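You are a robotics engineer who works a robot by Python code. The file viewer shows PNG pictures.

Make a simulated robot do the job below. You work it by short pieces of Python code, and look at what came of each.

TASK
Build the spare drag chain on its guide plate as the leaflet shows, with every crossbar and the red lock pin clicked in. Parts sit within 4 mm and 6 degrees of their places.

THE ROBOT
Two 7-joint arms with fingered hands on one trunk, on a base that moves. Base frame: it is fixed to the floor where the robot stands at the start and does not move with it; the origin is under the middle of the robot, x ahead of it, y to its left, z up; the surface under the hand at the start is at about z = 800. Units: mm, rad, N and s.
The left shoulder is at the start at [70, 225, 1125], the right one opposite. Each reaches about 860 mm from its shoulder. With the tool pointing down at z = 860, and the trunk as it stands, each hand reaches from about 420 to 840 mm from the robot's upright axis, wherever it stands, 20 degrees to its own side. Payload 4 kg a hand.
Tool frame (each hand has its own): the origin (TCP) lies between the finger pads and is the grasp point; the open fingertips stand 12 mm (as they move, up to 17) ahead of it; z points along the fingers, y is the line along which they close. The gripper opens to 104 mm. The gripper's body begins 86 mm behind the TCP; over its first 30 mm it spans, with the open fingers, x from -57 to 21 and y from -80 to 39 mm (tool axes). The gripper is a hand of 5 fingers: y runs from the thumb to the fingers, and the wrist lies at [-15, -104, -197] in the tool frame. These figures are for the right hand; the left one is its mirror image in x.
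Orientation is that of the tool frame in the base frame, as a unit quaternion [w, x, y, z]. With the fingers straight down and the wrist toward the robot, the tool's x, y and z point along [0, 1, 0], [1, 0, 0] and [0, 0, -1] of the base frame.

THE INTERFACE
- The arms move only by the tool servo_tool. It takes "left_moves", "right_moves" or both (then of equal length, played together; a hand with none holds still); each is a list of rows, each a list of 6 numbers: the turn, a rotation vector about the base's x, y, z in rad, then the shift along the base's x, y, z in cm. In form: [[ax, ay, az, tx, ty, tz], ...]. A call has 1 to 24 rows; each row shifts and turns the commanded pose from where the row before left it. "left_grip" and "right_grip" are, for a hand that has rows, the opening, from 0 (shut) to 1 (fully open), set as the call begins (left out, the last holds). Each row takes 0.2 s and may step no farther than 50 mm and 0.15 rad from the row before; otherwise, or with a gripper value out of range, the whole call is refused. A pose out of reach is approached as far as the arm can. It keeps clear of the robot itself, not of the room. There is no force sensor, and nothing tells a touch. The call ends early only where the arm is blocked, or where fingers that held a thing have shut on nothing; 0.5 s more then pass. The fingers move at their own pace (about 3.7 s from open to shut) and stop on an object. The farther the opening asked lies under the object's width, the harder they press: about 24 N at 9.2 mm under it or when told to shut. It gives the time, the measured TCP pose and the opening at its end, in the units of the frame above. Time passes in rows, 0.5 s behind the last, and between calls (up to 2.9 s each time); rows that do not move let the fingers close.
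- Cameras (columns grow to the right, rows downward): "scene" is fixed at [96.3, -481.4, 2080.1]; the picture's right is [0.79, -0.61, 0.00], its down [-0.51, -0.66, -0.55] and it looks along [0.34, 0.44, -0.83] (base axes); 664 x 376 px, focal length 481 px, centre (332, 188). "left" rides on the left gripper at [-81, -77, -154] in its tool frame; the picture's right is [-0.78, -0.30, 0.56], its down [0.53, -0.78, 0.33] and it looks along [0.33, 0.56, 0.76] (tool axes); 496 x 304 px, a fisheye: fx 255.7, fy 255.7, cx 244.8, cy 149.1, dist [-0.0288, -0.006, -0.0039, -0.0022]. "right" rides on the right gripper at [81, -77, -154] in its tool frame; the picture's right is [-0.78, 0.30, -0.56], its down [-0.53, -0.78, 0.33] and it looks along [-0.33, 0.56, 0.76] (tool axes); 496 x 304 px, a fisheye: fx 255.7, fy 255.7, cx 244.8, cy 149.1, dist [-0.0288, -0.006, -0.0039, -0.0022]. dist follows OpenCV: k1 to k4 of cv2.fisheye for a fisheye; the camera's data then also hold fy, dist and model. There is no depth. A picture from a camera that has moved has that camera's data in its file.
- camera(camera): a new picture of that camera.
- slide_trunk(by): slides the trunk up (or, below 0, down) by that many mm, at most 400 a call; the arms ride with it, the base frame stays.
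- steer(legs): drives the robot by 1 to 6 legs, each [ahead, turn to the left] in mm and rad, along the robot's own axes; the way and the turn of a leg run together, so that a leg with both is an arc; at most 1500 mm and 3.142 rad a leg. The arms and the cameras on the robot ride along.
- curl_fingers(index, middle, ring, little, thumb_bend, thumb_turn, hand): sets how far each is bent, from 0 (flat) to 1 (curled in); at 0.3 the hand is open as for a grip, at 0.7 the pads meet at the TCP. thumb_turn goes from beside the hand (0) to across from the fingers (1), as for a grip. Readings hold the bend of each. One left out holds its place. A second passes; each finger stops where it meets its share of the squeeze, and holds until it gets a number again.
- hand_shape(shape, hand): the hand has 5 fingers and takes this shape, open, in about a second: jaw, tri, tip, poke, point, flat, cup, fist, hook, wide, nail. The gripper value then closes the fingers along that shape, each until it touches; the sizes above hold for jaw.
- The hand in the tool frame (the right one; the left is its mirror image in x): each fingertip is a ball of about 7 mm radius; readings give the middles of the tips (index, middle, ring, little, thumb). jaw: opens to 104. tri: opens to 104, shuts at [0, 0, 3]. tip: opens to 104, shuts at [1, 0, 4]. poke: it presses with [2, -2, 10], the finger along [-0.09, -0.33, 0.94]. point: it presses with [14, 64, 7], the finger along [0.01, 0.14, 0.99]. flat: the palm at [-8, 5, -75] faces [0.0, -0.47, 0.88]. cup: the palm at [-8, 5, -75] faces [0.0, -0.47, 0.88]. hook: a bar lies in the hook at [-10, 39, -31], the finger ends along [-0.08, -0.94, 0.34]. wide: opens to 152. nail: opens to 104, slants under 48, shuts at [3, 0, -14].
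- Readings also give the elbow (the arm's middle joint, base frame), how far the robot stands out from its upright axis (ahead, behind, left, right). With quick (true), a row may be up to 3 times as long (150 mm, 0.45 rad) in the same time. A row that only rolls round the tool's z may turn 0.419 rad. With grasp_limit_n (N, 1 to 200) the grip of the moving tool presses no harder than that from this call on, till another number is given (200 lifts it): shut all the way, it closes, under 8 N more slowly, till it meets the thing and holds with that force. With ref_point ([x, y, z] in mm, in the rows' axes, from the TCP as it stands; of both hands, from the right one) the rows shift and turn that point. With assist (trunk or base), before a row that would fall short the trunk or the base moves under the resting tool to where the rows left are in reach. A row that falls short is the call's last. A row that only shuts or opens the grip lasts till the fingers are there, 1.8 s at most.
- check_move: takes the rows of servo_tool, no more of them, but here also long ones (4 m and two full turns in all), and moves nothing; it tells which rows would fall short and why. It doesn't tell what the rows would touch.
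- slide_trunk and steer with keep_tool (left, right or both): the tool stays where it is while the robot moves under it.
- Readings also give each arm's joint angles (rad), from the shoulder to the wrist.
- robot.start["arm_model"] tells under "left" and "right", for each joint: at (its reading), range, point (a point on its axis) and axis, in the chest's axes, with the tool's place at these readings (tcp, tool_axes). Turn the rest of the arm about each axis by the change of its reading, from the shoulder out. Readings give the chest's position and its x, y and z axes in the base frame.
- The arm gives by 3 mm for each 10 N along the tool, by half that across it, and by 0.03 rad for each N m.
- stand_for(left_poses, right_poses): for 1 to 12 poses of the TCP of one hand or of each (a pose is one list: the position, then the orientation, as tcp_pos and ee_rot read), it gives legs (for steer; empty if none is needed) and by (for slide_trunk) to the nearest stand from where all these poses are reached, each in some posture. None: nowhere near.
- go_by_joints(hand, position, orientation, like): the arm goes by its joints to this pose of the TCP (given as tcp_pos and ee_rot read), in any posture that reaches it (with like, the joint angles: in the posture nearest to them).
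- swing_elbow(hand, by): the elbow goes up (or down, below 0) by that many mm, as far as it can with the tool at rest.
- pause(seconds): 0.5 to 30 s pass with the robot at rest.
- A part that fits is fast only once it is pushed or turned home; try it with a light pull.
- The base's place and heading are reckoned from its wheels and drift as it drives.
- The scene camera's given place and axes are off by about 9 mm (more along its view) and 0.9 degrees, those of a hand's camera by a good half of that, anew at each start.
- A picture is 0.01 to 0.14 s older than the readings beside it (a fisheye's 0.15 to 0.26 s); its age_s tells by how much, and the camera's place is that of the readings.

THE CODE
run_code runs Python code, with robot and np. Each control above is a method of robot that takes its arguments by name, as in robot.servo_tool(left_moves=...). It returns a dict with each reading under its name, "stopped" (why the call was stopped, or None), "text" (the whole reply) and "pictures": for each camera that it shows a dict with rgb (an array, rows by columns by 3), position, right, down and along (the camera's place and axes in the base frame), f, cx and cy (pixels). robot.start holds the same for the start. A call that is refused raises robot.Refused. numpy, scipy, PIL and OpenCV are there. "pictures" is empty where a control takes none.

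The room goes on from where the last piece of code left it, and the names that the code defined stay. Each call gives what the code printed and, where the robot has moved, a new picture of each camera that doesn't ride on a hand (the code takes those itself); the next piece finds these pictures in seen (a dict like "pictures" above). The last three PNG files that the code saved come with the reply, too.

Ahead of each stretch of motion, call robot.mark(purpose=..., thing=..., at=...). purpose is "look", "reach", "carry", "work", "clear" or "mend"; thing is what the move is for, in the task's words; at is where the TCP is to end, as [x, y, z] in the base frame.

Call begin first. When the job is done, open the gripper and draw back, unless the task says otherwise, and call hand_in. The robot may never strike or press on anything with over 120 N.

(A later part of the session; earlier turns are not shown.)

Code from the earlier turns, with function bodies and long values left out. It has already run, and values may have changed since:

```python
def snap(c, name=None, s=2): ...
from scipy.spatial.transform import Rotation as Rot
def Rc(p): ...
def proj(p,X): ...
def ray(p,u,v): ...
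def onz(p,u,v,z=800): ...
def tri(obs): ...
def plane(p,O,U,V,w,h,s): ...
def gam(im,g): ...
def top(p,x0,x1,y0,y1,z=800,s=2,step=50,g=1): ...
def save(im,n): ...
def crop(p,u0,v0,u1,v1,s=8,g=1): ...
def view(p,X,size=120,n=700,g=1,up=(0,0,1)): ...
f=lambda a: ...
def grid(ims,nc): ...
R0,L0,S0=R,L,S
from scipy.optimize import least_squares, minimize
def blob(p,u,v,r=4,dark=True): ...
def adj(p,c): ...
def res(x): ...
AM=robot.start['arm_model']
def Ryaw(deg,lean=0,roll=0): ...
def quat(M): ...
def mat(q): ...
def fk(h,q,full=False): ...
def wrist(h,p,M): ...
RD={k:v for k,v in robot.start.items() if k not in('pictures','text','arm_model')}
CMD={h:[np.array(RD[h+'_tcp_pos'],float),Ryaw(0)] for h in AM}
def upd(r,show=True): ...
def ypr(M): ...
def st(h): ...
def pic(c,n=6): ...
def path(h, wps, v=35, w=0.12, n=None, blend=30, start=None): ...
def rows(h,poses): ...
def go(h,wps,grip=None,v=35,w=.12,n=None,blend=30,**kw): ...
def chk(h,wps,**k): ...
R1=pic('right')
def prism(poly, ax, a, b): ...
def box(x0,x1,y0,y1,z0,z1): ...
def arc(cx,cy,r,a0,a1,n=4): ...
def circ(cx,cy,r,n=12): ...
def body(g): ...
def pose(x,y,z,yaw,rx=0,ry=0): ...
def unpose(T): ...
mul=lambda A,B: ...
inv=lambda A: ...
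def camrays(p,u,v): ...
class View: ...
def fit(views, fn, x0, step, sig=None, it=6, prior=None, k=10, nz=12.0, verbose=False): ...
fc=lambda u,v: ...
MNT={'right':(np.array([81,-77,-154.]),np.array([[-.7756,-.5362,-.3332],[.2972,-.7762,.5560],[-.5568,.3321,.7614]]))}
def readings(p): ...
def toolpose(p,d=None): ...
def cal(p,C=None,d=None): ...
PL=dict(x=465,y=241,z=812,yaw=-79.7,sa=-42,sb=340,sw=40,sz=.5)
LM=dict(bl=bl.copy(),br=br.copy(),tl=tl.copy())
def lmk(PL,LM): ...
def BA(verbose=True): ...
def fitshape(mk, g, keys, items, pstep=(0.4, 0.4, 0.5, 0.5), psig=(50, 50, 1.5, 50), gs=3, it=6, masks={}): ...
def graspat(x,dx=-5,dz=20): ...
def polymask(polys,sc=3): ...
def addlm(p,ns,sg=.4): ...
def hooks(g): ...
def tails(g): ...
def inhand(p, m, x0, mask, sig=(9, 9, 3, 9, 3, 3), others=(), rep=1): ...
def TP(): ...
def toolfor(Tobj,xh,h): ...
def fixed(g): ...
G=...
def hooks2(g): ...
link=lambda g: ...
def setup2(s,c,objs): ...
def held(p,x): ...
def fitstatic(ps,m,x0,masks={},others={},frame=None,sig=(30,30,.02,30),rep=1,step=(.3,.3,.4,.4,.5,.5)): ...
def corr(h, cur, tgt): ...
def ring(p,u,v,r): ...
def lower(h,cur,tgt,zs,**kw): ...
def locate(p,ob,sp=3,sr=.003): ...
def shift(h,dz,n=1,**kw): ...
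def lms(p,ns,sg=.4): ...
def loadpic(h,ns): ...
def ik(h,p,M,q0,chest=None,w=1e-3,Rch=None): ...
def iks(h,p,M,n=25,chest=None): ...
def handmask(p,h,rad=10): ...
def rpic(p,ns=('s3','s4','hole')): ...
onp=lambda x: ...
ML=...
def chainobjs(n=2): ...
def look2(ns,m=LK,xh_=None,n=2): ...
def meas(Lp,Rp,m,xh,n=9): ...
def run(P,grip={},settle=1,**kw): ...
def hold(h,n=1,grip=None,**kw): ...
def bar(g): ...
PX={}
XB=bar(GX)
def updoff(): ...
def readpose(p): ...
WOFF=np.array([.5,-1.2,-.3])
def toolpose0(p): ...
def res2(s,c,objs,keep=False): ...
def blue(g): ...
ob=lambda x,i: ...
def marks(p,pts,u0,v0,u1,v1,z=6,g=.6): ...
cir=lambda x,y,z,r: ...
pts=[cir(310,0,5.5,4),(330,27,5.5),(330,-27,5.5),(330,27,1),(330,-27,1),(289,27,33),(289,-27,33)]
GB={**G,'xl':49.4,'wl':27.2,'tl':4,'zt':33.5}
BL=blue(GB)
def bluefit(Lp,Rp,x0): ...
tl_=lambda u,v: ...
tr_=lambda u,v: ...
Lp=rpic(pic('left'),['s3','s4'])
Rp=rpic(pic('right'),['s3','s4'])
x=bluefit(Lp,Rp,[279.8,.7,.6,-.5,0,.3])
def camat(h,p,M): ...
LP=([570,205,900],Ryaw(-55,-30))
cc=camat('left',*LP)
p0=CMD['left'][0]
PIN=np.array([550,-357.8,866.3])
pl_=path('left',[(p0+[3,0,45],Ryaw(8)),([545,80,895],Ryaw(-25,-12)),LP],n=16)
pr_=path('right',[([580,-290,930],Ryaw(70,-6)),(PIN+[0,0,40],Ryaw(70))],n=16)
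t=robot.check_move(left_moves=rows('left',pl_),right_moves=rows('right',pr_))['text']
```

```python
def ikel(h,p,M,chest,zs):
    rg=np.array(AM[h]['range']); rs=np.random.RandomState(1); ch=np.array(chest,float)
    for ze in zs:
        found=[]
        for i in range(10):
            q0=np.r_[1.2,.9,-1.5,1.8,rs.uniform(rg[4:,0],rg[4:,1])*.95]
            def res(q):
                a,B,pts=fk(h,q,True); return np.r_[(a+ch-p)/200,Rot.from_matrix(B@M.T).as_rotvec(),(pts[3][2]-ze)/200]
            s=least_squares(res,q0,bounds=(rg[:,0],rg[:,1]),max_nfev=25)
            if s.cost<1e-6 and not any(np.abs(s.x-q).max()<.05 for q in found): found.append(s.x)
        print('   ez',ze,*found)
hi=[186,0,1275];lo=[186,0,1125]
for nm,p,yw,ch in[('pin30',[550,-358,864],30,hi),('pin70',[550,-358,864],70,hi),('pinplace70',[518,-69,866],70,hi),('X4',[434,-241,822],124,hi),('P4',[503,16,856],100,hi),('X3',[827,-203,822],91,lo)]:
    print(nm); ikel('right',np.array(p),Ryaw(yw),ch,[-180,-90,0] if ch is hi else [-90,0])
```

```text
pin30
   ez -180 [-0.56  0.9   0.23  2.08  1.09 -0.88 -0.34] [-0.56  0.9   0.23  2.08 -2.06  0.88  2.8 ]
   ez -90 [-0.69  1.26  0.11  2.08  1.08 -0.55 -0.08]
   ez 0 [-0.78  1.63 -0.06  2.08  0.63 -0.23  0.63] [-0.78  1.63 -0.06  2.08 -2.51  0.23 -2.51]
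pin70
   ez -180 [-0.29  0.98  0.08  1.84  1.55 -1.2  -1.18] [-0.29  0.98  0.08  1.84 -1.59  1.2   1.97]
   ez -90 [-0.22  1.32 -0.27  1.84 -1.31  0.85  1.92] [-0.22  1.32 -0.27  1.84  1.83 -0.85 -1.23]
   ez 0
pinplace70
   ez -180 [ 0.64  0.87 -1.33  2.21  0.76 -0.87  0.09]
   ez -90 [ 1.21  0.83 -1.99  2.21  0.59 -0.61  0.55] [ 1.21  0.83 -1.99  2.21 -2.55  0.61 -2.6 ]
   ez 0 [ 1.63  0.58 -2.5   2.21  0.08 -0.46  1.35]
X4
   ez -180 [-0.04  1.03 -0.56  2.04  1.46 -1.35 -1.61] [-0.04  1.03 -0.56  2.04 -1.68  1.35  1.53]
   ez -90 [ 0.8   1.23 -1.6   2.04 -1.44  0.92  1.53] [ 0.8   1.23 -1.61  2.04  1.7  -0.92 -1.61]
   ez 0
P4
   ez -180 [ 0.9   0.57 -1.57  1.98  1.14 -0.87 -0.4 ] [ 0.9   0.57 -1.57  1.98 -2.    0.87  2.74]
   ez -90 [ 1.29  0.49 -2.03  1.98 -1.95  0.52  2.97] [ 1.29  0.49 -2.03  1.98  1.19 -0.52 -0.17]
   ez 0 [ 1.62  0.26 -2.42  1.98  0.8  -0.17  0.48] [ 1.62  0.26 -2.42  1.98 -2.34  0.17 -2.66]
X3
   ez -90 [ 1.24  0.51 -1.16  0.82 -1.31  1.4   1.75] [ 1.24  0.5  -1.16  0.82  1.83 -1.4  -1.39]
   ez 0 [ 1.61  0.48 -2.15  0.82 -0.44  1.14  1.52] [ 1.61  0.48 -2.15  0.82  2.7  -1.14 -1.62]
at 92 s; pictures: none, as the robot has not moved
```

```python
q0=np.array(RD['right_joint angles']); ch=np.array(RD['chest position'])
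for z in(905,930):
    qb,e=ik('right',np.array([550,-358,z]),Ryaw(70),np.array([-.1,1.15,-.2,1.84,1.6,-1.1,-1.2])); print(q0,qb,e)
    for t in np.linspace(0,1,9):
        a,B,pts=fk('right',q0+(qb-q0)*t,True); print('   ',(a+ch).round(),ypr(B).round(),(pts[3]+ch).round(),'cam',(a+ch+B@MNT['right'][0]).round())
```

```text
[ 1.42  0.95 -2.26  1.85 -2.43 -0.36 -2.77] [-0.36  1.17  0.1   1.92  1.7  -1.1  -1.12] 1.267704454280343e-06
    [ 619. -110.  899.] [ 72. -30.   0.] [ 454. -485. 1231.] cam [ 498. -222.  994.]
    [661. -75. 969.] [ 21. -32.  48.] [ 437. -489. 1195.] cam [ 541. -185. 1066.]
    [ 726. -108. 1023.] [-15.  -7.  83.] [ 413. -494. 1165.] cam [ 604. -224. 1111.]
    [ 781. -197. 1031.] [ -34. -152.   76.] [ 384. -499. 1142.] cam [ 645. -309. 1103.]
    [ 792. -305.  991.] [ -45. -116.   57.] [ 352. -505. 1128.] cam [ 636. -394. 1052.]
    [ 753. -388.  926.] [ 93.  80. -72.] [ 318. -511. 1122.] cam [ 584. -440.  997.]
    [ 680. -420.  873.] [ 97.  49. -41.] [ 285. -518. 1124.] cam [ 519. -442.  972.]
    [ 605. -402.  862.] [ 85.  22. -22.] [ 255. -524. 1134.] cam [ 470. -419.  995.]
    [ 550. -358.  905.] [70.  0.  0.] [ 229. -530. 1150.] cam [ 448. -403. 1059.]
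[ 1.42  0.95 -2.26  1.85 -2.43 -0.36 -2.77] [-0.38  1.16  0.2   1.96  1.69 -1.18 -1.07] 1.43564455412224e-06
    [ 619. -110.  899.] [ 72. -30.   0.] [ 454. -485. 1231.] cam [ 498. -222.  994.]
    [662. -71. 976.] [ 21. -33.  49.] [ 438. -488. 1195.] cam [ 541. -184. 1070.]
    [ 730. -105. 1038.] [-15.  -8.  85.] [ 414. -493. 1164.] cam [ 605. -223. 1120.]
    [ 786. -198. 1052.] [ -34. -153.   72.] [ 385. -498. 1141.] cam [ 645. -310. 1114.]
    [ 798. -310. 1013.] [ -41. -116.   50.] [ 352. -503. 1126.] cam [ 635. -394. 1064.]
    [ 758. -393.  947.] [ 79.  79. -83.] [ 318. -510. 1119.] cam [ 584. -437. 1011.]
    [ 685. -423.  894.] [ 92.  49. -43.] [ 284. -516. 1121.] cam [ 522. -437.  990.]
    [ 609. -404.  884.] [ 83.  22. -22.] [ 253. -522. 1131.] cam [ 473. -416. 1016.]
    [ 550. -358.  930.] [70.  0.  0.] [ 226. -528. 1148.] cam [ 448. -403. 1084.]
at 92 s; pictures: none, as the robot has not moved
```

```python
for p,ln,like in(([590,-220,925],-8,[.9,1.3,-1.6,1.9,1.0,-.4,-.2]),([595,-190,915],-15,[1.3,1.15,-2.,1.9,.6,-.1,.2]),([570,-280,925],-25,[.5,1.4,-1.,1.8,.7,-.2,-.2])):
    qb,e=ik('right',np.array(p),Ryaw(70,ln),np.array(like)); print(qb,e)
    for t in np.linspace(0,1,7):
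        a,B,pts=fk('right',q0+(qb-q0)*t,True); print('   ',(a+ch).round(),ypr(B).round(),(pts[3]+ch).round(),'cam',(a+ch+B@MNT['right'][0]).round())
```

```text
[ 0.92  1.31 -1.4   2.04  1.79 -0.58 -0.83] 4.208908126132585e-06
    [ 619. -110.  899.] [ 72. -30.   0.] [ 454. -485. 1231.] cam [ 498. -222.  994.]
    [ 666. -103.  961.] [ 12. -19.  54.] [ 436. -496. 1221.] cam [ 563. -203. 1085.]
    [ 729. -147.  997.] [-20.  22.  85.] [ 417. -506. 1213.] cam [ 645. -272. 1114.]
    [ 764. -224.  983.] [ -35. -110.   70.] [ 398. -515. 1208.] cam [ 662. -363. 1063.]
    [ 739. -281.  932.] [115.  62. -65.] [ 378. -524. 1207.] cam [ 599. -393.  995.]
    [ 666. -277.  896.] [ 98.  20. -38.] [ 358. -532. 1209.] cam [ 516. -347.  989.]
    [ 590. -220.  925.] [70. -8. -0.] [ 339. -539. 1214.] cam [ 480. -284. 1067.]
[ 1.74  1.12 -2.48  2.01 -0.16  0.21  1.27] 0.00019932408547060593
    [ 619. -110.  899.] [ 72. -30.   0.] [ 454. -485. 1231.] cam [ 498. -222.  994.]
    [ 629. -115.  922.] [22. -8. 47.] [ 448. -491. 1242.] cam [ 558. -206. 1074.]
    [ 659. -129.  944.] [-8. 34. 73.] [ 442. -497. 1252.] cam [ 648. -251. 1089.]
    [ 688. -163.  943.] [-40.  82.  79.] [ 435. -502. 1262.] cam [ 676. -329. 1035.]
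    [ 686. -200.  920.] [138.  50. -66.] [ 427. -507. 1270.] cam [ 613. -368.  971.]
    [ 646. -213.  900.] [111.   8. -42.] [ 418. -512. 1278.] cam [ 517. -335.  970.]
    [ 595. -190.  915.] [ 70. -15.  -0.] [ 409. -517. 1285.] cam [ 480. -270. 1044.]
[ 0.64  1.48 -1.3   1.87 -0.35  0.64  1.22] 6.561921958987788e-06
    [ 619. -110.  899.] [ 72. -30.   0.] [ 454. -485. 1231.] cam [ 498. -222.  994.]
    [ 635. -126.  906.] [17. -7. 47.] [ 427. -501. 1215.] cam [ 560. -211. 1059.]
    [ 661. -160.  912.] [-15.  37.  71.] [ 397. -515. 1205.] cam [ 645. -280. 1059.]
    [ 676. -215.  901.] [-86.  85.  38.] [ 367. -527. 1203.] cam [ 656. -380.  994.]
    [ 658. -267.  880.] [136.  44. -63.] [ 338. -538. 1208.] cam [ 577. -431.  932.]
    [ 612. -288.  879.] [109.   1. -41.] [ 311. -546. 1220.] cam [ 483. -412.  944.]
    [ 570. -280.  925.] [ 70. -25.  -0.] [ 289. -551. 1238.] cam [ 448. -379. 1032.]
at 92 s; pictures: none, as the robot has not moved
```

```python
pr_=path('right',[([595,-215,930],Ryaw(68,-28))],n=10); pr_+=[pr_[-1]]*6
t=robot.check_move(left_moves=rows('left',pl_),right_moves=rows('right',pr_))['text']; print(t); assert t.startswith('every')
robot.mark(purpose='clear',thing='blue end piece of the drag chain',at=LP[0])
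hold('left',1,grip=.68)
r=run({'left':pl_,'right':pr_},{'right':.45},settle=0)
q0=np.array(RD['right_joint angles']); ch=np.array(RD['chest position'])
for p,ln,like in(([555,-345,945],0,[-.1,1.3,-.2,1.95,1.7,-.9,-1.]),([560,-320,935],-8,[.3,1.4,-.7,1.95,1.7,-.6,-1.])):
    qb,e=ik('right',np.array(p),Ryaw(70,ln),np.array(like)); print(qb,e)
    for t in np.linspace(0,1,9):
        a,B,pts=fk('right',q0+(qb-q0)*t,True); print('   ',(a+ch).round(),ypr(B).round(),(pts[3]+ch).round(),'cam',(a+ch+B@MNT['right'][0]).round())
```

```text
every row is in reach
left fingertips at the last pose, as now bent (base frame): [[580.0, 178.0, 913.0], [594.0, 187.0, 913.0], [571.0, 250.0, 955.0], [579.0, 260.0, 959.0], [556.0, 230.0, 881.0]]
right fingertips at the last pose, as now bent (base frame): [[601.0, -175.0, 947.0], [618.0, -182.0, 947.0], [606.0, -253.0, 976.0], [615.0, -261.0, 982.0], [581.0, -249.0, 907.0]]
>> ["left joints allow a turn about the tool's z of: [1.92, -0.175]"]
left t 93.8 pos [512.1 -32.6 835.5] ypr [11.12 -0.    0.  ] cmd [512.69 -34.65 833.78] [11.06 -0.    0.  ] open 70.8 
  q [ 0.52  0.19 -1.54  1.96 -0.12 -1.88  1.67] elbow [417.7, 268.0, 989.9] chest [185.6, 0.5, 1274.7] 
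  tips [[-9.4, 43.4, 3.3], [8.2, 42.1, 4.0], [25.2, -6.5, -56.4], [36.1, -8.0, -61.7], [-0.2, -44.3, 3.2]]
>> ["left joints allow a turn about the tool's z of: [4.189, -2.967]", "right joints allow a turn about the tool's z of: [0.349, 0.0]"]
left t 98.0 pos [570.5 205.5 900.4] ypr [-54.68 -29.66  -0.08] cmd [570. 205. 900.] [-55. -30.   0.] open 70.9 
  q [-0.3   1.14 -0.34  2.06 -1.03  0.33  1.76] elbow [226.7, 521.8, 1132.8] chest [185.4, 2.1, 1275.5] 
  tips [[-9.4, 43.4, 3.3], [8.2, 42.1, 4.0], [25.2, -6.5, -56.4], [36.1, -8.0, -61.7], [-0.2, -44.3, 3.2]]
right t 98.0 pos [ 596.1 -214.   931.3] ypr [ 68.02 -28.2   -0.07] cmd [ 595. -215.  930.] [ 68. -28.   0.] open 46.6 
  q [ 1.74  1.24 -2.56  1.94 -2.74 -0.47 -2.5 ] elbow [373.2, -532.4, 1278.5] chest [185.4, 2.1, 1275.5] 
  tips [[7.8, 30.0, 4.2], [-8.5, 30.6, 3.8], [-24.5, -6.4, -56.5], [-35.4, -7.9, -60.9], [0.3, -30.8, 2.6]]
[-0.13  1.61 -0.35  1.99  2.06 -0.75 -1.18] 3.2205401445837318e-06
    [ 594. -215.  931.] [ 68. -28.   0.] [ 373. -532. 1278.] cam [ 466. -315. 1031.]
    [ 643. -196.  988.] [ 18. -31.  43.] [ 360. -536. 1255.] cam [ 513. -286. 1094.]
    [ 702. -237. 1029.] [-20.  -7.  75.] [ 343. -540. 1240.] cam [ 572. -327. 1136.]
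    [ 742. -320. 1035.] [ -43. -154.   87.] [ 324. -543. 1231.] cam [ 606. -410. 1133.]
    [ 742. -410. 1003.] [ -63. -120.   77.] [ 305. -547. 1231.] cam [ 593. -488. 1093.]
    [ 703. -469.  954.] [152.  83. -17.] [ 289. -550. 1237.] cam [ 544. -522. 1045.]
    [ 643. -474.  913.] [105.  52. -36.] [ 278. -552. 1248.] cam [ 489. -502. 1021.]
    [ 588. -426.  906.] [ 88.  23. -22.] [ 273. -553. 1263.] cam [ 454. -448. 1039.]
    [ 555. -345.  945.] [70.  0.  0.] [ 275. -553. 1278.] cam [ 453. -390. 1099.]
[ 0.22  1.55 -0.74  1.96  2.22 -0.69 -1.35] 2.5217498714998033e-06
    [ 594. -215.  931.] [ 68. -28.   0.] [ 373. -532. 1278.] cam [ 466. -315. 1031.]
    [ 645. -200.  985.] [ 18. -30.  41.] [ 363. -535. 1259.] cam [ 514. -287. 1092.]
    [ 704. -238. 1020.] [-19.  -7.  73.] [ 349. -539. 1245.] cam [ 576. -324. 1133.]
    [ 743. -314. 1019.] [-43.  26.  89.] [ 334. -542. 1236.] cam [ 614. -402. 1128.]
    [ 742. -394.  983.] [ -67. -119.   86.] [ 318. -545. 1231.] cam [ 604. -477. 1085.]
    [ 702. -442.  930.] [161.  79. -12.] [ 303. -547. 1232.] cam [ 556. -510. 1031.]
    [ 641. -440.  890.] [112.  48. -34.] [ 290. -550. 1238.] cam [ 495. -490. 1002.]
    [ 586. -391.  887.] [ 92.  17. -22.] [ 280. -552. 1247.] cam [ 455. -436. 1017.]
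    [ 560. -320.  935.] [70. -8.  0.] [ 274. -553. 1259.] cam [ 450. -384. 1077.]
at 98 s; pictures: scene
```

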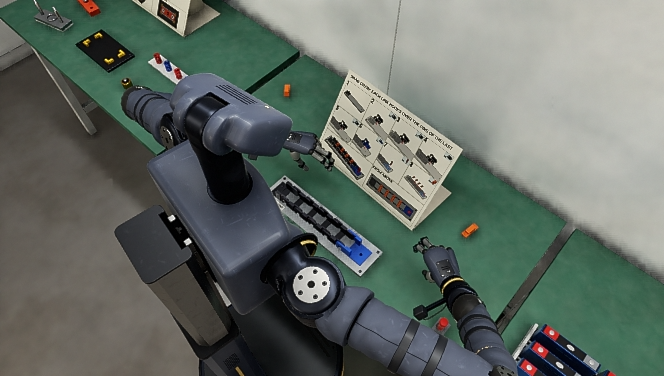

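```python
def ike(h,p,M,q0,ze):
    rg=np.array(AM[h]['range']); ch=np.array(RD['chest position'])
    def res(q):
        a,B,pts=fk(h,q,True); return np.r_[(a+ch-p)/200,Rot.from_matrix(B@M.T).as_rotvec(),(pts[3][2]-ze)/200]
    s=least_squares(res,q0,bounds=(rg[:,0],rg[:,1])); return s.x,s.cost
for p,yw,ze in(([560,-260,945],60,-110),([560,-280,945],45,-110),([560,-230,935],60,-110)):
    qb,e=ike('right',np.array(p),Ryaw(yw),[.3,1.2,-.7,2.1,1.2,-.8,-.6],ze); print(qb,e)
    for t in np.linspace(0,1,9):
        a,B,pts=fk('right',q0+(qb-q0)*t,True); print('   ',(a+ch).round(),ypr(B).round(),(pts[3]+ch).round(),'cam',(a+ch+B@MNT['right'][0]).round())
```

```text
[-0.08  1.25 -0.23  2.2   1.41 -0.93 -0.48] 4.275856573633747e-23
    [ 594. -215.  931.] [ 68. -28.   0.] [ 373. -532. 1278.] cam [ 466. -315. 1031.]
    [ 631. -162. 1005.] [ 22. -32.  46.] [ 374. -531. 1255.] cam [ 510. -270. 1105.]
    [ 684. -163. 1074.] [-10.  -9.  84.] [ 371. -530. 1233.] cam [ 569. -289. 1157.]
    [ 737. -211. 1107.] [ -23. -156.   68.] [ 362. -530. 1213.] cam [ 612. -346. 1156.]
    [ 767. -280. 1090.] [ -14. -123.   31.] [ 349. -530. 1195.] cam [ 617. -397. 1106.]
    [ 757. -335. 1032.] [  53. -114.  -62.] [ 332. -530. 1180.] cam [ 582. -407. 1044.]
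    [ 708. -349.  966.] [ 78.  41. -64.] [ 312. -531. 1170.] cam [ 525. -374. 1012.]
    [ 635. -317.  929.] [ 74.  16. -33.] [ 289. -533. 1165.] cam [ 476. -323. 1032.]
    [ 560. -260.  945.] [60.  0. -0.] [ 266. -535. 1166.] cam [ 451. -286. 1099.]
[-0.34  1.23  0.01  2.26  1.22 -0.89 -0.19] 1.724322771392168e-20
    [ 594. -215.  931.] [ 68. -28.   0.] [ 373. -532. 1278.] cam [ 466. -315. 1031.]
    [ 625. -156. 1005.] [ 22. -31.  48.] [ 375. -530. 1252.] cam [ 508. -267. 1105.]
    [ 673. -151. 1075.] [-8. -7. 87.] [ 370. -529. 1226.] cam [ 566. -286. 1155.]
    [ 724. -197. 1111.] [ -18. -153.   63.] [ 358. -529. 1203.] cam [ 608. -342. 1149.]
    [ 755. -267. 1095.] [   0. -123.   17.] [ 341. -529. 1183.] cam [ 610. -390. 1093.]
    [ 747. -326. 1039.] [  56. -123.  -67.] [ 318. -530. 1169.] cam [ 570. -395. 1030.]
    [ 701. -348.  975.] [ 71.  32. -67.] [ 293. -531. 1160.] cam [ 513. -359. 1002.]
    [ 632. -328.  936.] [ 62.  10. -34.] [ 265. -533. 1159.] cam [ 467. -309. 1030.]
    [ 560. -280.  945.] [45.  0.  0.] [ 238. -534. 1166.] cam [ 448. -277. 1099.]
[ 0.15  1.25 -0.53  2.23  1.3  -0.87 -0.35] 1.7138585470171766e-22
    [ 594. -215.  931.] [ 68. -28.   0.] [ 373. -532. 1278.] cam [ 466. -315. 1031.]
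    [ 626. -164. 1001.] [ 23. -31.  46.] [ 375. -531. 1258.] cam [ 508. -272. 1104.]
    [ 676. -160. 1066.] [-8. -8. 83.] [ 372. -530. 1239.] cam [ 567. -289. 1155.]
    [ 727. -200. 1099.] [ -20. -154.   70.] [ 366. -530. 1220.] cam [ 612. -341. 1153.]
    [ 759. -259. 1085.] [  -9. -122.   31.] [ 356. -530. 1203.] cam [ 619. -387. 1102.]
    [ 754. -307. 1030.] [  58. -115.  -62.] [ 343. -530. 1189.] cam [ 584. -393. 1039.]
    [ 710. -318.  965.] [ 81.  39. -66.] [ 327. -531. 1178.] cam [ 528. -356. 1005.]
    [ 638. -287.  925.] [ 75.  14. -34.] [ 309. -532. 1170.] cam [ 476. -299. 1024.]
    [ 560. -230.  935.] [60.  0.  0.] [ 290. -533. 1166.] cam [ 451. -256. 1089.]
at 98 s; pictures: none, as the robot has not moved
```

```python
p=np.array([560,-260,945.]); qb,e=ike('right',p,Ryaw(60),[.3,1.2,-.7,2.1,1.2,-.8,-.6],-110)
robot.mark(purpose='reach',thing='red lock pin',at=[550,-358,864])
r=upd(robot.go_by_joints(hand='right',position=p.tolist(),orientation=quat(Ryaw(60)),like=qb.tolist()))
CMD['right']=[p+WOFF,Ryaw(59.87)]; st('right')
assert not r['stopped']
wp=[(PIN+[0,0,36],Ryaw(60))]
t=robot.check_move(right_moves=rows('right',path('right',wp+[(PIN,None),(PIN+[0,0,40],None),([518,-69,900],None),([518,-69,860],None)])))['text']; print(t); assert t.startswith('every')
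r=go('right',wp,settle=2)
L13=pic('left');R18=pic('right');S11=pic('scene')
save(crop(L13,0,0,496,304,3,.6),'a');save(crop(R18,0,0,496,304,3,.6),'b')
```

```text
right t 103.7 pos [ 560.  -260.8  945.3] ypr [60.09  0.08 -0.14] cmd [ 560.5 -261.2  944.7] [59.87 -0.    0.  ] open 46.6 
  q [-0.08  1.26 -0.23  2.21  1.42 -0.92 -0.47] elbow [269.1, -539.8, 1168.4] chest [185.4, 2.0, 1275.0] 
  tips [[7.8, 30.0, 4.2], [-8.5, 30.6, 3.8], [-24.5, -6.4, -56.5], [-35.4, -7.9, -60.9], [0.3, -30.8, 2.6]]
every row is in reach
right fingertips at the last pose, as now bent (base frame): [[526.0, -38.0, 856.0], [540.0, -46.0, 856.0], [536.0, -87.0, 916.0], [545.0, -93.0, 921.0], [502.0, -95.0, 857.0]]
>> ["right joints allow a turn about the tool's z of: [2.793, -2.793]"]
right t 105.2 pos [ 548.8 -355.6  902.6] ypr [60.09 -0.03 -0.11] cmd [ 550.  -357.8  902.3] [60. -0.  0.] open 46.6 
  q [-0.65  1.37  0.19  1.98  1.77 -0.76 -0.97] elbow [237.8, -549.3, 1212.1] chest [186.8, 1.1, 1274.3] 
  tips [[7.8, 30.0, 4.2], [-8.5, 30.6, 3.8], [-24.5, -6.4, -56.5], [-35.4, -7.9, -60.9], [0.3, -30.8, 2.6]]
at 105 s; pictures: scene, a.png, b.png
```

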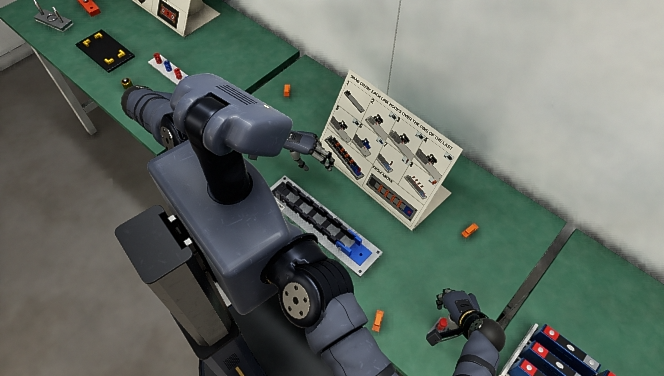

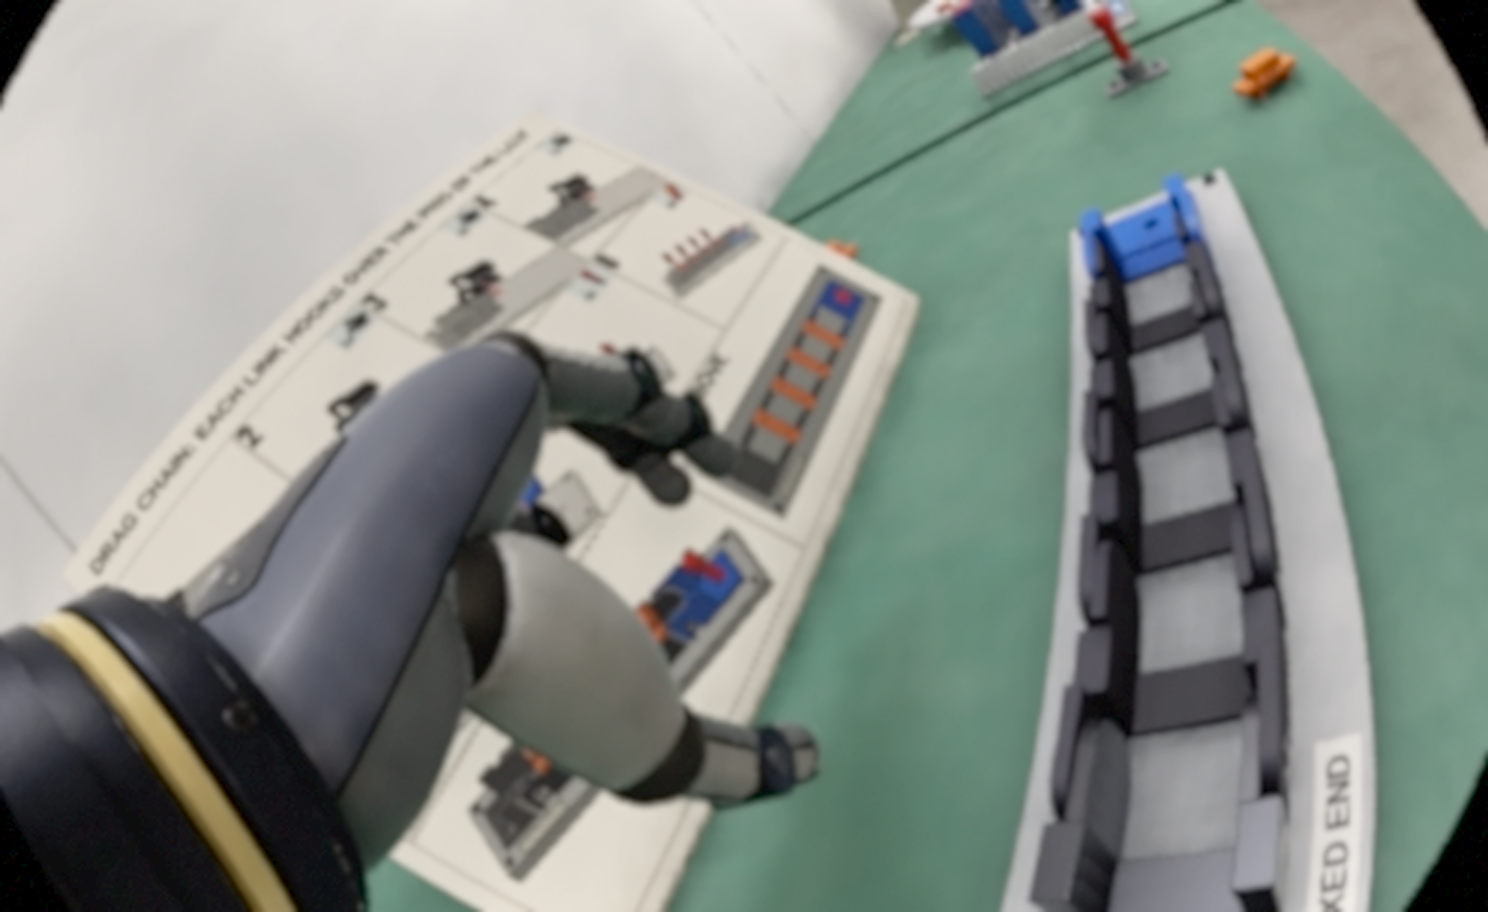

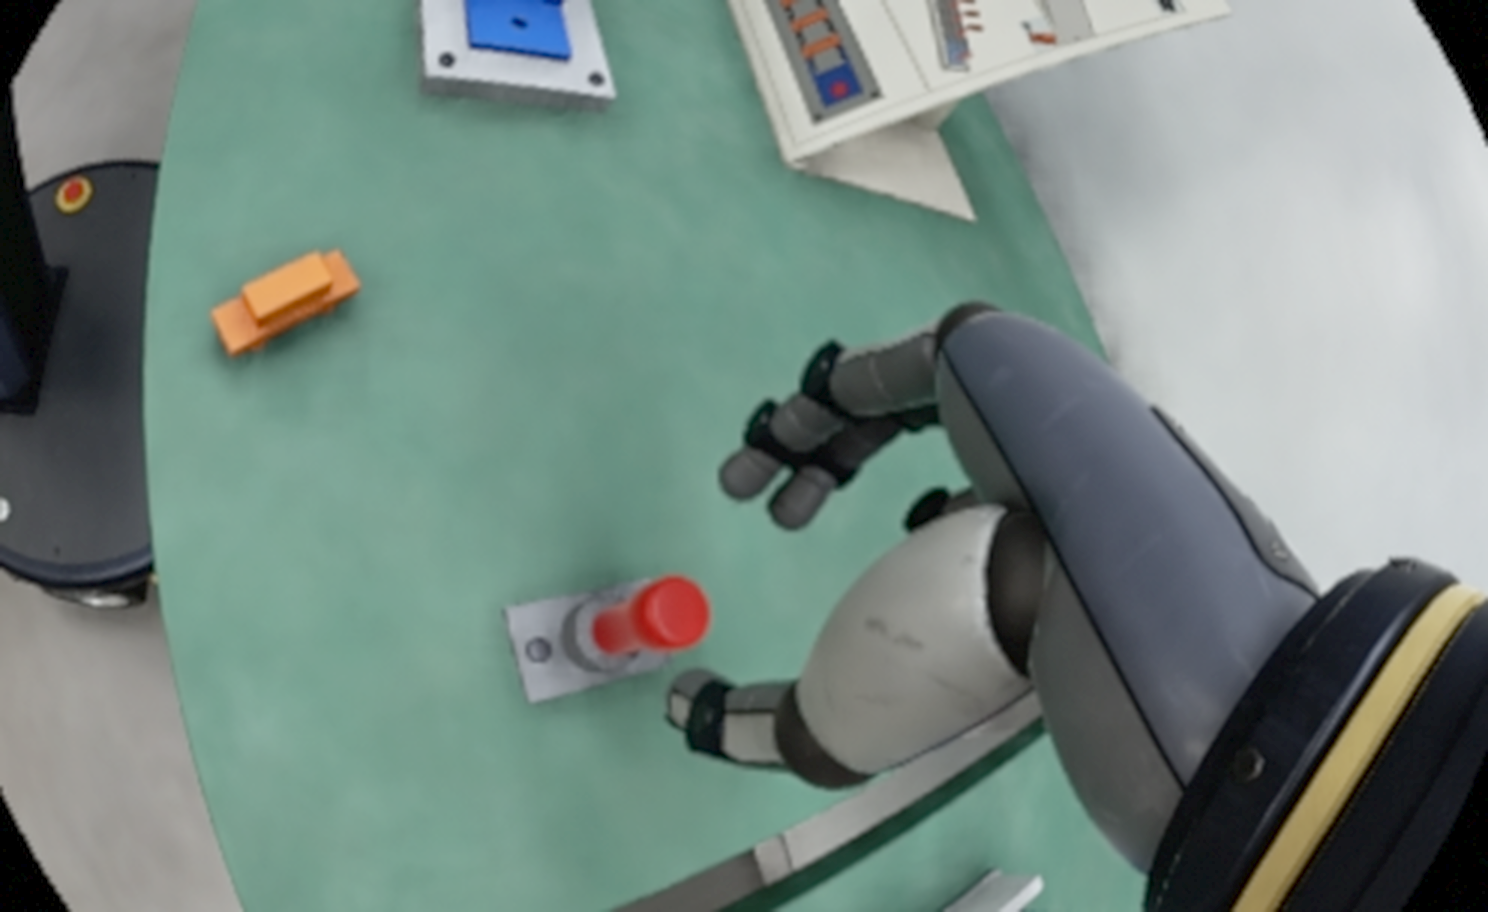

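```python
rpic(R18,['s3','s4'])
GP=dict(rh=11,hh=12,rb=8,hb=50,rs=3.3,ls=13)
def pin(g,stem=True):
    o=[prism(circ(0,0,g['rh'],20),2,g['hb']-g['hh'],g['hb']),prism(circ(0,0,g['rb'],20),2,0,g['hb']-g['hh']+1)]
    return o+[prism(circ(0,0,g['rs'],12),2,-g['ls'],1)] if stem else o
HOLD=[prism(circ(0,0,12,16),2,-13,0),box(-30,30,-16,16,-16,-13)]
ps=[R18,R1,S0]; cs=[cal(p) for p in ps]
ob=lambda x,i:[(pin({**GP,'rh':x[3],'hh':x[4],'rb':x[5],'hb':x[6]},False),pose(*x[:3],0)),(HOLD,pose(*x[:3],10))]
x=np.array([550,-357.8,816.3,11,12,8,50])
for rep in range(2):
    vs=[View(p,ob(x,i)) for i,p in enumerate(ps)]; x=fit(vs,lambda x,i:(cs[i],ob(x,i)),x,[.3]*7,sig=[9,9,3,1,3,1,3]); print(x,fit.rms)
xpin=x; save(grid([crop(R18,160,180,250,245,7,.7)]+[vs[i].show(cs[i],ob(x,i),g=.7,z=7) for i in(0,1)]+[crop(R18,60,70,130,130,9,.7),crop(L13,350,0,440,45,7,.7)],3),'a')
PX['X4']=fitstatic([R18],XB,PX['X4'],rep=2)
```

```text
s3 [197.83  25.76] [0.47 0.14]; s4 [147.93  19.34] [0.6  0.22]; 
tool-cmd [-1.38  0.92 -0.24] cost 0.36
[ 550.09 -358.24  815.15   10.4    13.05    7.7    50.74] [14.6, 16.4, 14.5]
[ 550.09 -358.24  815.15   10.4    13.05    7.7    50.74] [14.6, 16.0, 14.4]
static [57] [ 433.92 -243.23  800.28  -54.54] [8.4]
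at 105 s; pictures: a.png
```

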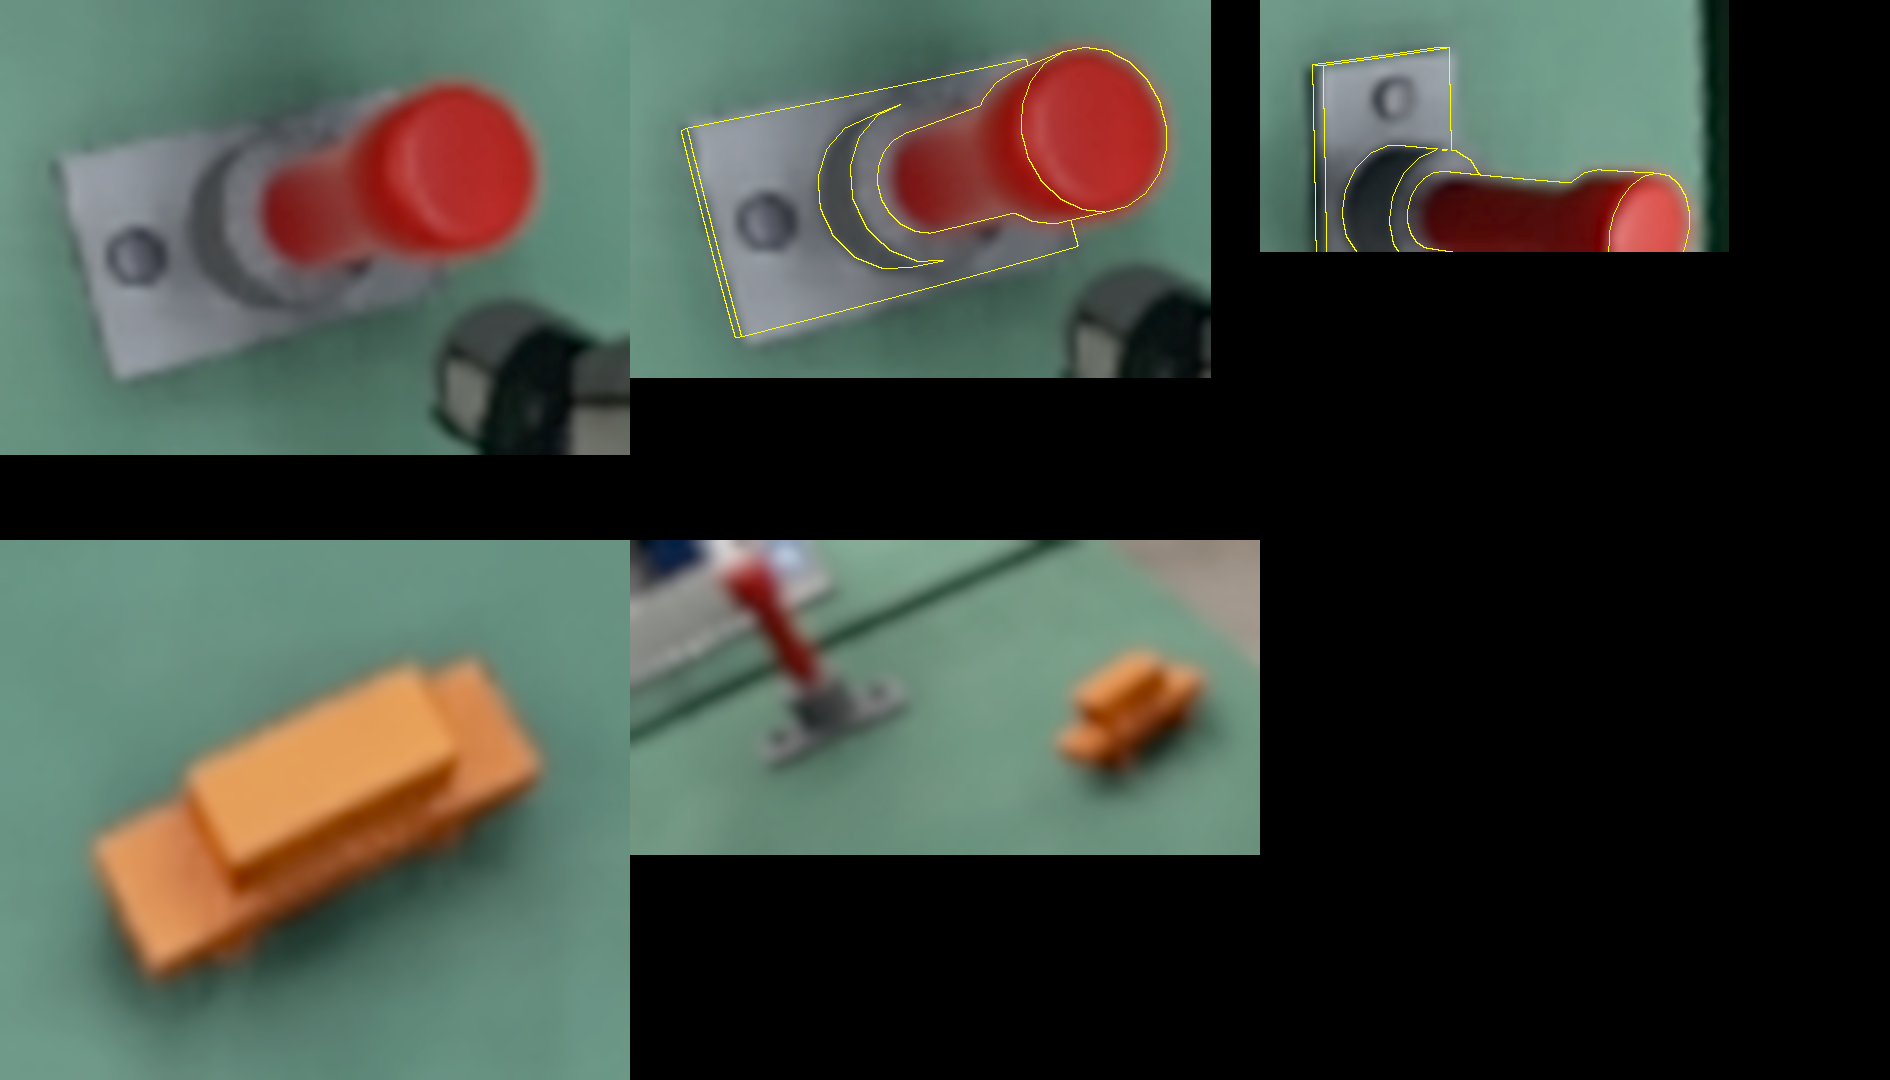

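```python
M=Ryaw(60); g=np.array([xpin[0],xpin[1],863.2])-M@[0,1.2,0]-np.array([-1.1,.8,0])
r=go('right',[(g,M)],grip=.36,v=14,settle=2)
R19=pic('right'); GP=dict(rh=10.8,hh=13,rb=7.7,hb=46,rs=3.3,ls=16); PN=pin(GP)
def drawobj(p,objs,u0,v0,u1,v1,z=7,g=.65,tips=True):
    v=View.__new__(View); v.p=p;v.u0,v.v0,v.u1,v.v1=u0,v0,u1,v1;v.w,v.h=u1-u0,v1-v0;v.ss=1;v.D=None;v.m0=np.ones((v.h,v.w),bool); return v.show(cal(p),objs,z=z,g=g)
x=inhand(R19,pin(GP,False),[0,1.2,-43.2,0,0,0],None,sig=(9,9,.05,.01,.01,.01)); save(grid([crop(R19,190,120,310,260,6,.65),inhand.im],2),'a')
```

```text
>> ["right joints allow a turn about the tool's z of: [0.175, -2.793]"]
right t 106.7 pos [ 551.3 -358.6  862.7] ypr [60.09  0.08 -0.14] cmd [ 550.59 -360.08  863.2 ] [60. -0.  0.] open 37.9 
  q [-0.41  1.31 -0.1   1.89  1.75 -0.73 -1.04] elbow [242.2, -541.7, 1187.9] chest [184.8, 1.9, 1275.4] 
  tips [[9.1, 26.0, 4.5], [-8.9, 26.3, 3.7], [-25.3, -6.6, -54.0], [-35.6, -7.7, -61.6], [-0.5, -25.6, 3.7]]
inhand 59 [ -1.06   1.31 -43.3    0.     0.    -0.  ] sd [0.04 0.05 0.05 0.01 0.01 0.01] [8.4]
at 107 s; pictures: scene, a.png
```

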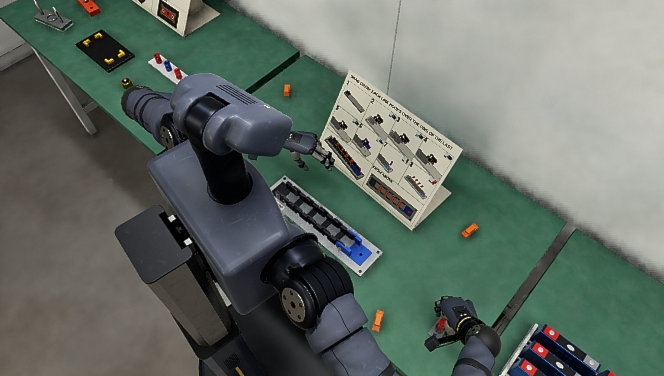

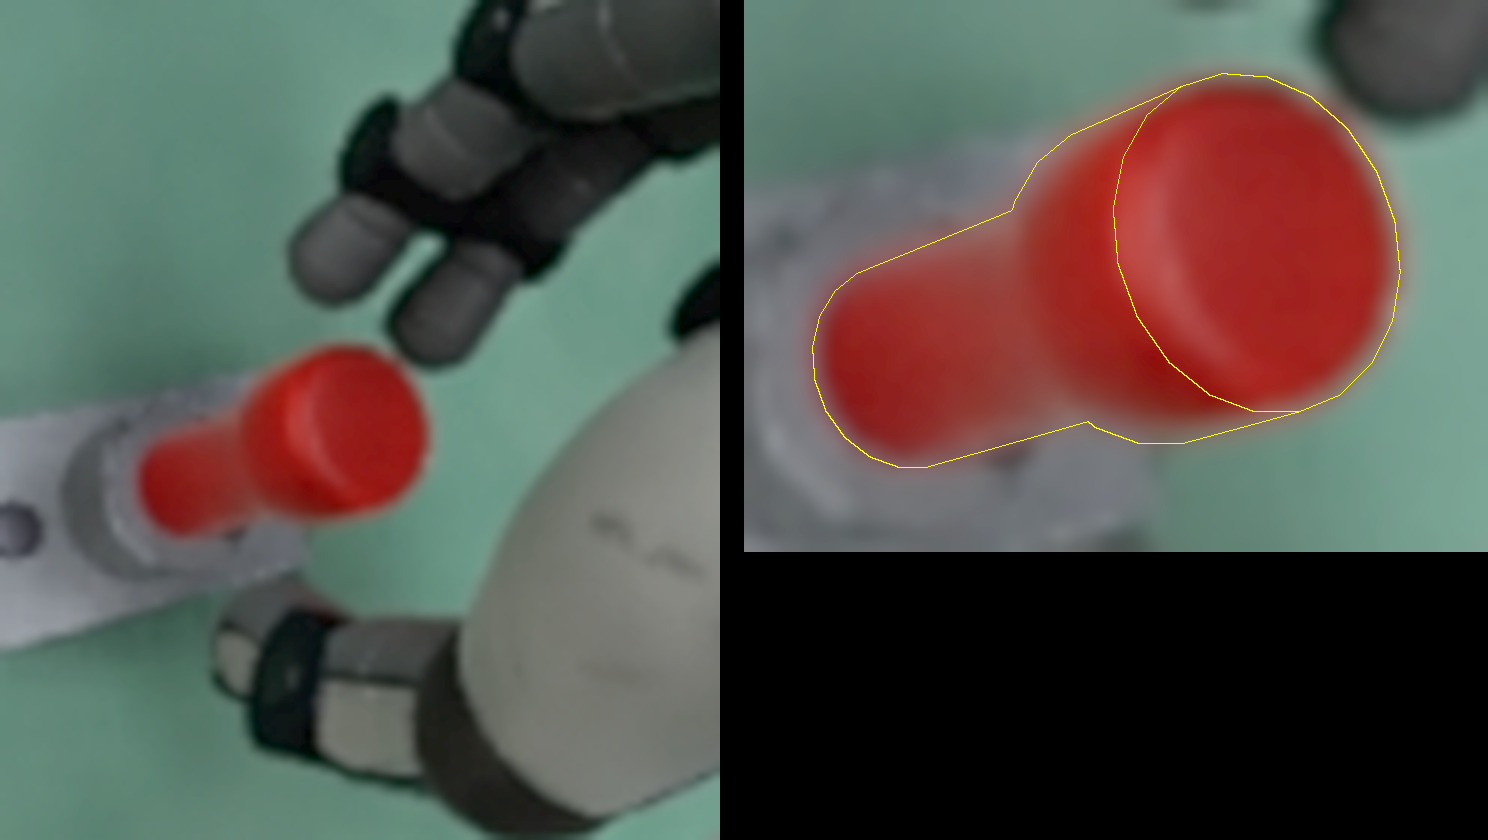

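```python
r=hold('right',1,grip=0,grasp_limit_n=20)
R20=pic('right')
x=inhand(R20,pin(GP,False),x,None,sig=(9,9,.05,.01,3,3)); save(grid([crop(R20,190,120,310,260,6,.65),inhand.im],2),'a')
```

```text
>> ["right joints allow a turn about the tool's z of: [0.175, -2.793]"]
right t 108.6 pos [ 551.2 -358.4  862.8] ypr [60.09  0.08 -0.14] cmd [ 550.59 -360.08  863.2 ] [60. -0.  0.] open 13.9 
  q [-0.41  1.32 -0.1   1.9   1.75 -0.73 -1.04] elbow [242.1, -543.8, 1185.8] chest [184.8, 2.0, 1275.4] 
  tips [[8.4, 14.3, 3.8], [-8.6, 11.1, 3.7], [-24.3, -6.8, -59.0], [-35.4, -8.0, -65.6], [-0.3, -15.4, 3.3]]
inhand 60 [ -0.75   0.77 -43.31   0.     2.46  -1.33] sd [0.09 0.1  0.05 0.01 0.16 0.15] [11.6]
at 109 s; pictures: scene, a.png
```

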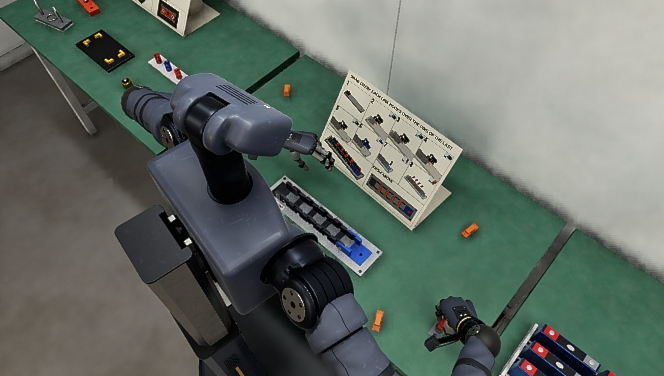

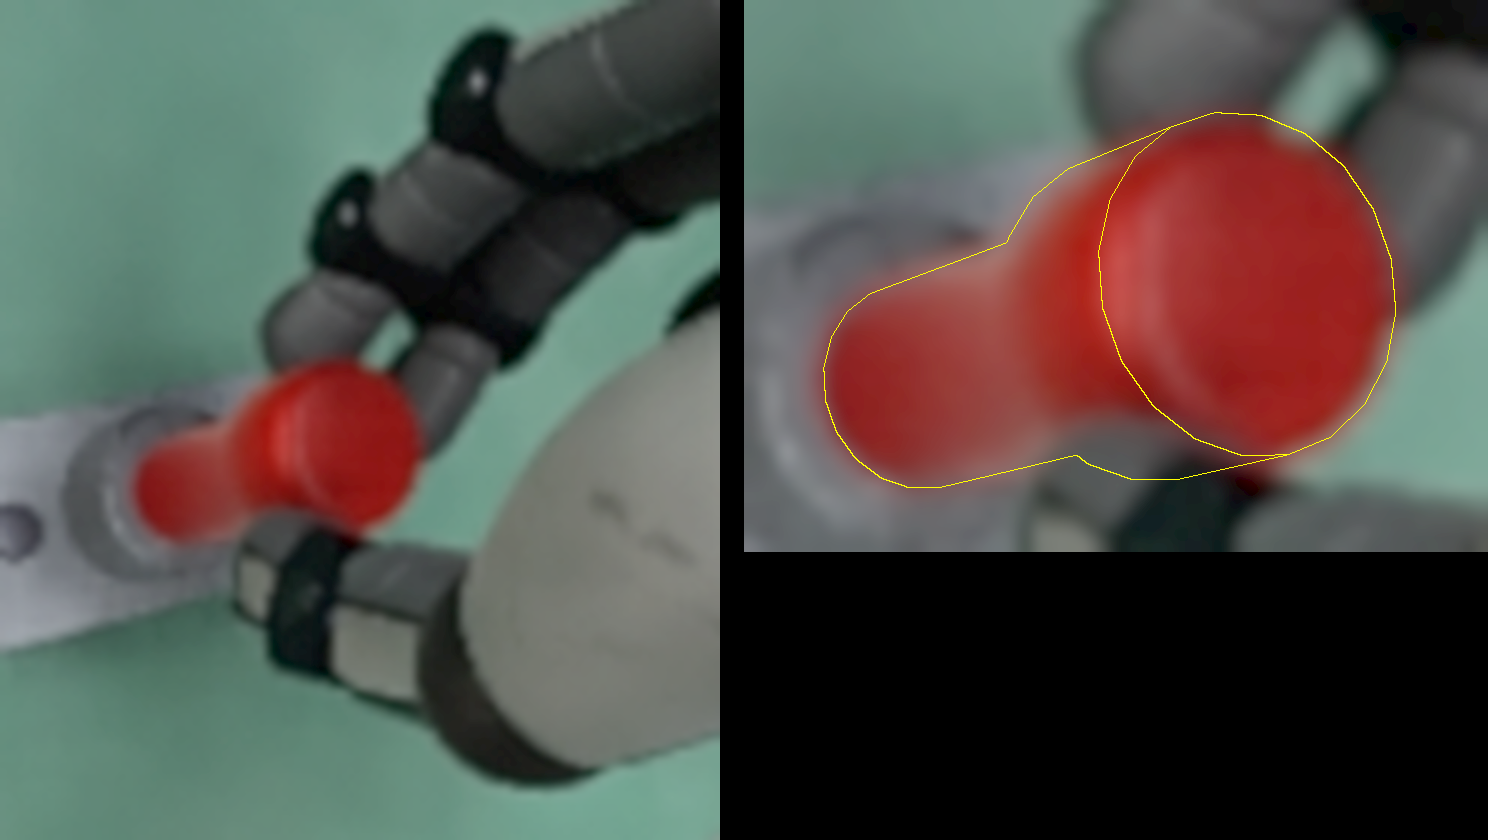

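```python
HOLE=lmk(PL,LM)['hole']; p0=CMD['right'][0]
robot.mark(purpose='carry',thing='red lock pin',at=[*HOLE[:2].round().tolist(),862])
po=[(p0+[0,0,d],M) for d in(5,14,28)]; po+=path('right',[(p0+[-5,50,52],None),(np.r_[HOLE[:2]+[0,-15],905],None),(np.r_[HOLE[:2],893],None)],start=po[-1])
r=run({'right':po},settle=2)
R21=pic('right');L14=pic('left');S12=pic('scene')
save(crop(R21,0,0,496,304,3,.6),'a');save(grid([crop(L14,330,0,430,110,8,.7),crop(S12,330,215,410,295,10,.7)],2),'b')
```

```text
>> ["right joints allow a turn about the tool's z of: [1.745, -4.189]"]
right t 112.1 pos [518.  -68.  891.1] ypr [60.09  0.05 -0.25] cmd [518.13 -68.83 893.  ] [60. -0.  0.] open 11.6 
  q [ 0.13  0.64 -0.72  2.31  0.63 -1.26 -0.06] elbow [306.3, -411.6, 1005.9] chest [186.1, 1.0, 1274.3] 
  tips [[9.1, 12.4, 3.9], [-8.3, 10.2, 4.0], [-24.9, -4.8, -64.9], [-36.7, -5.6, -70.7], [-0.3, -15.4, 3.3]]
at 112 s; pictures: scene, a.png, b.png
```

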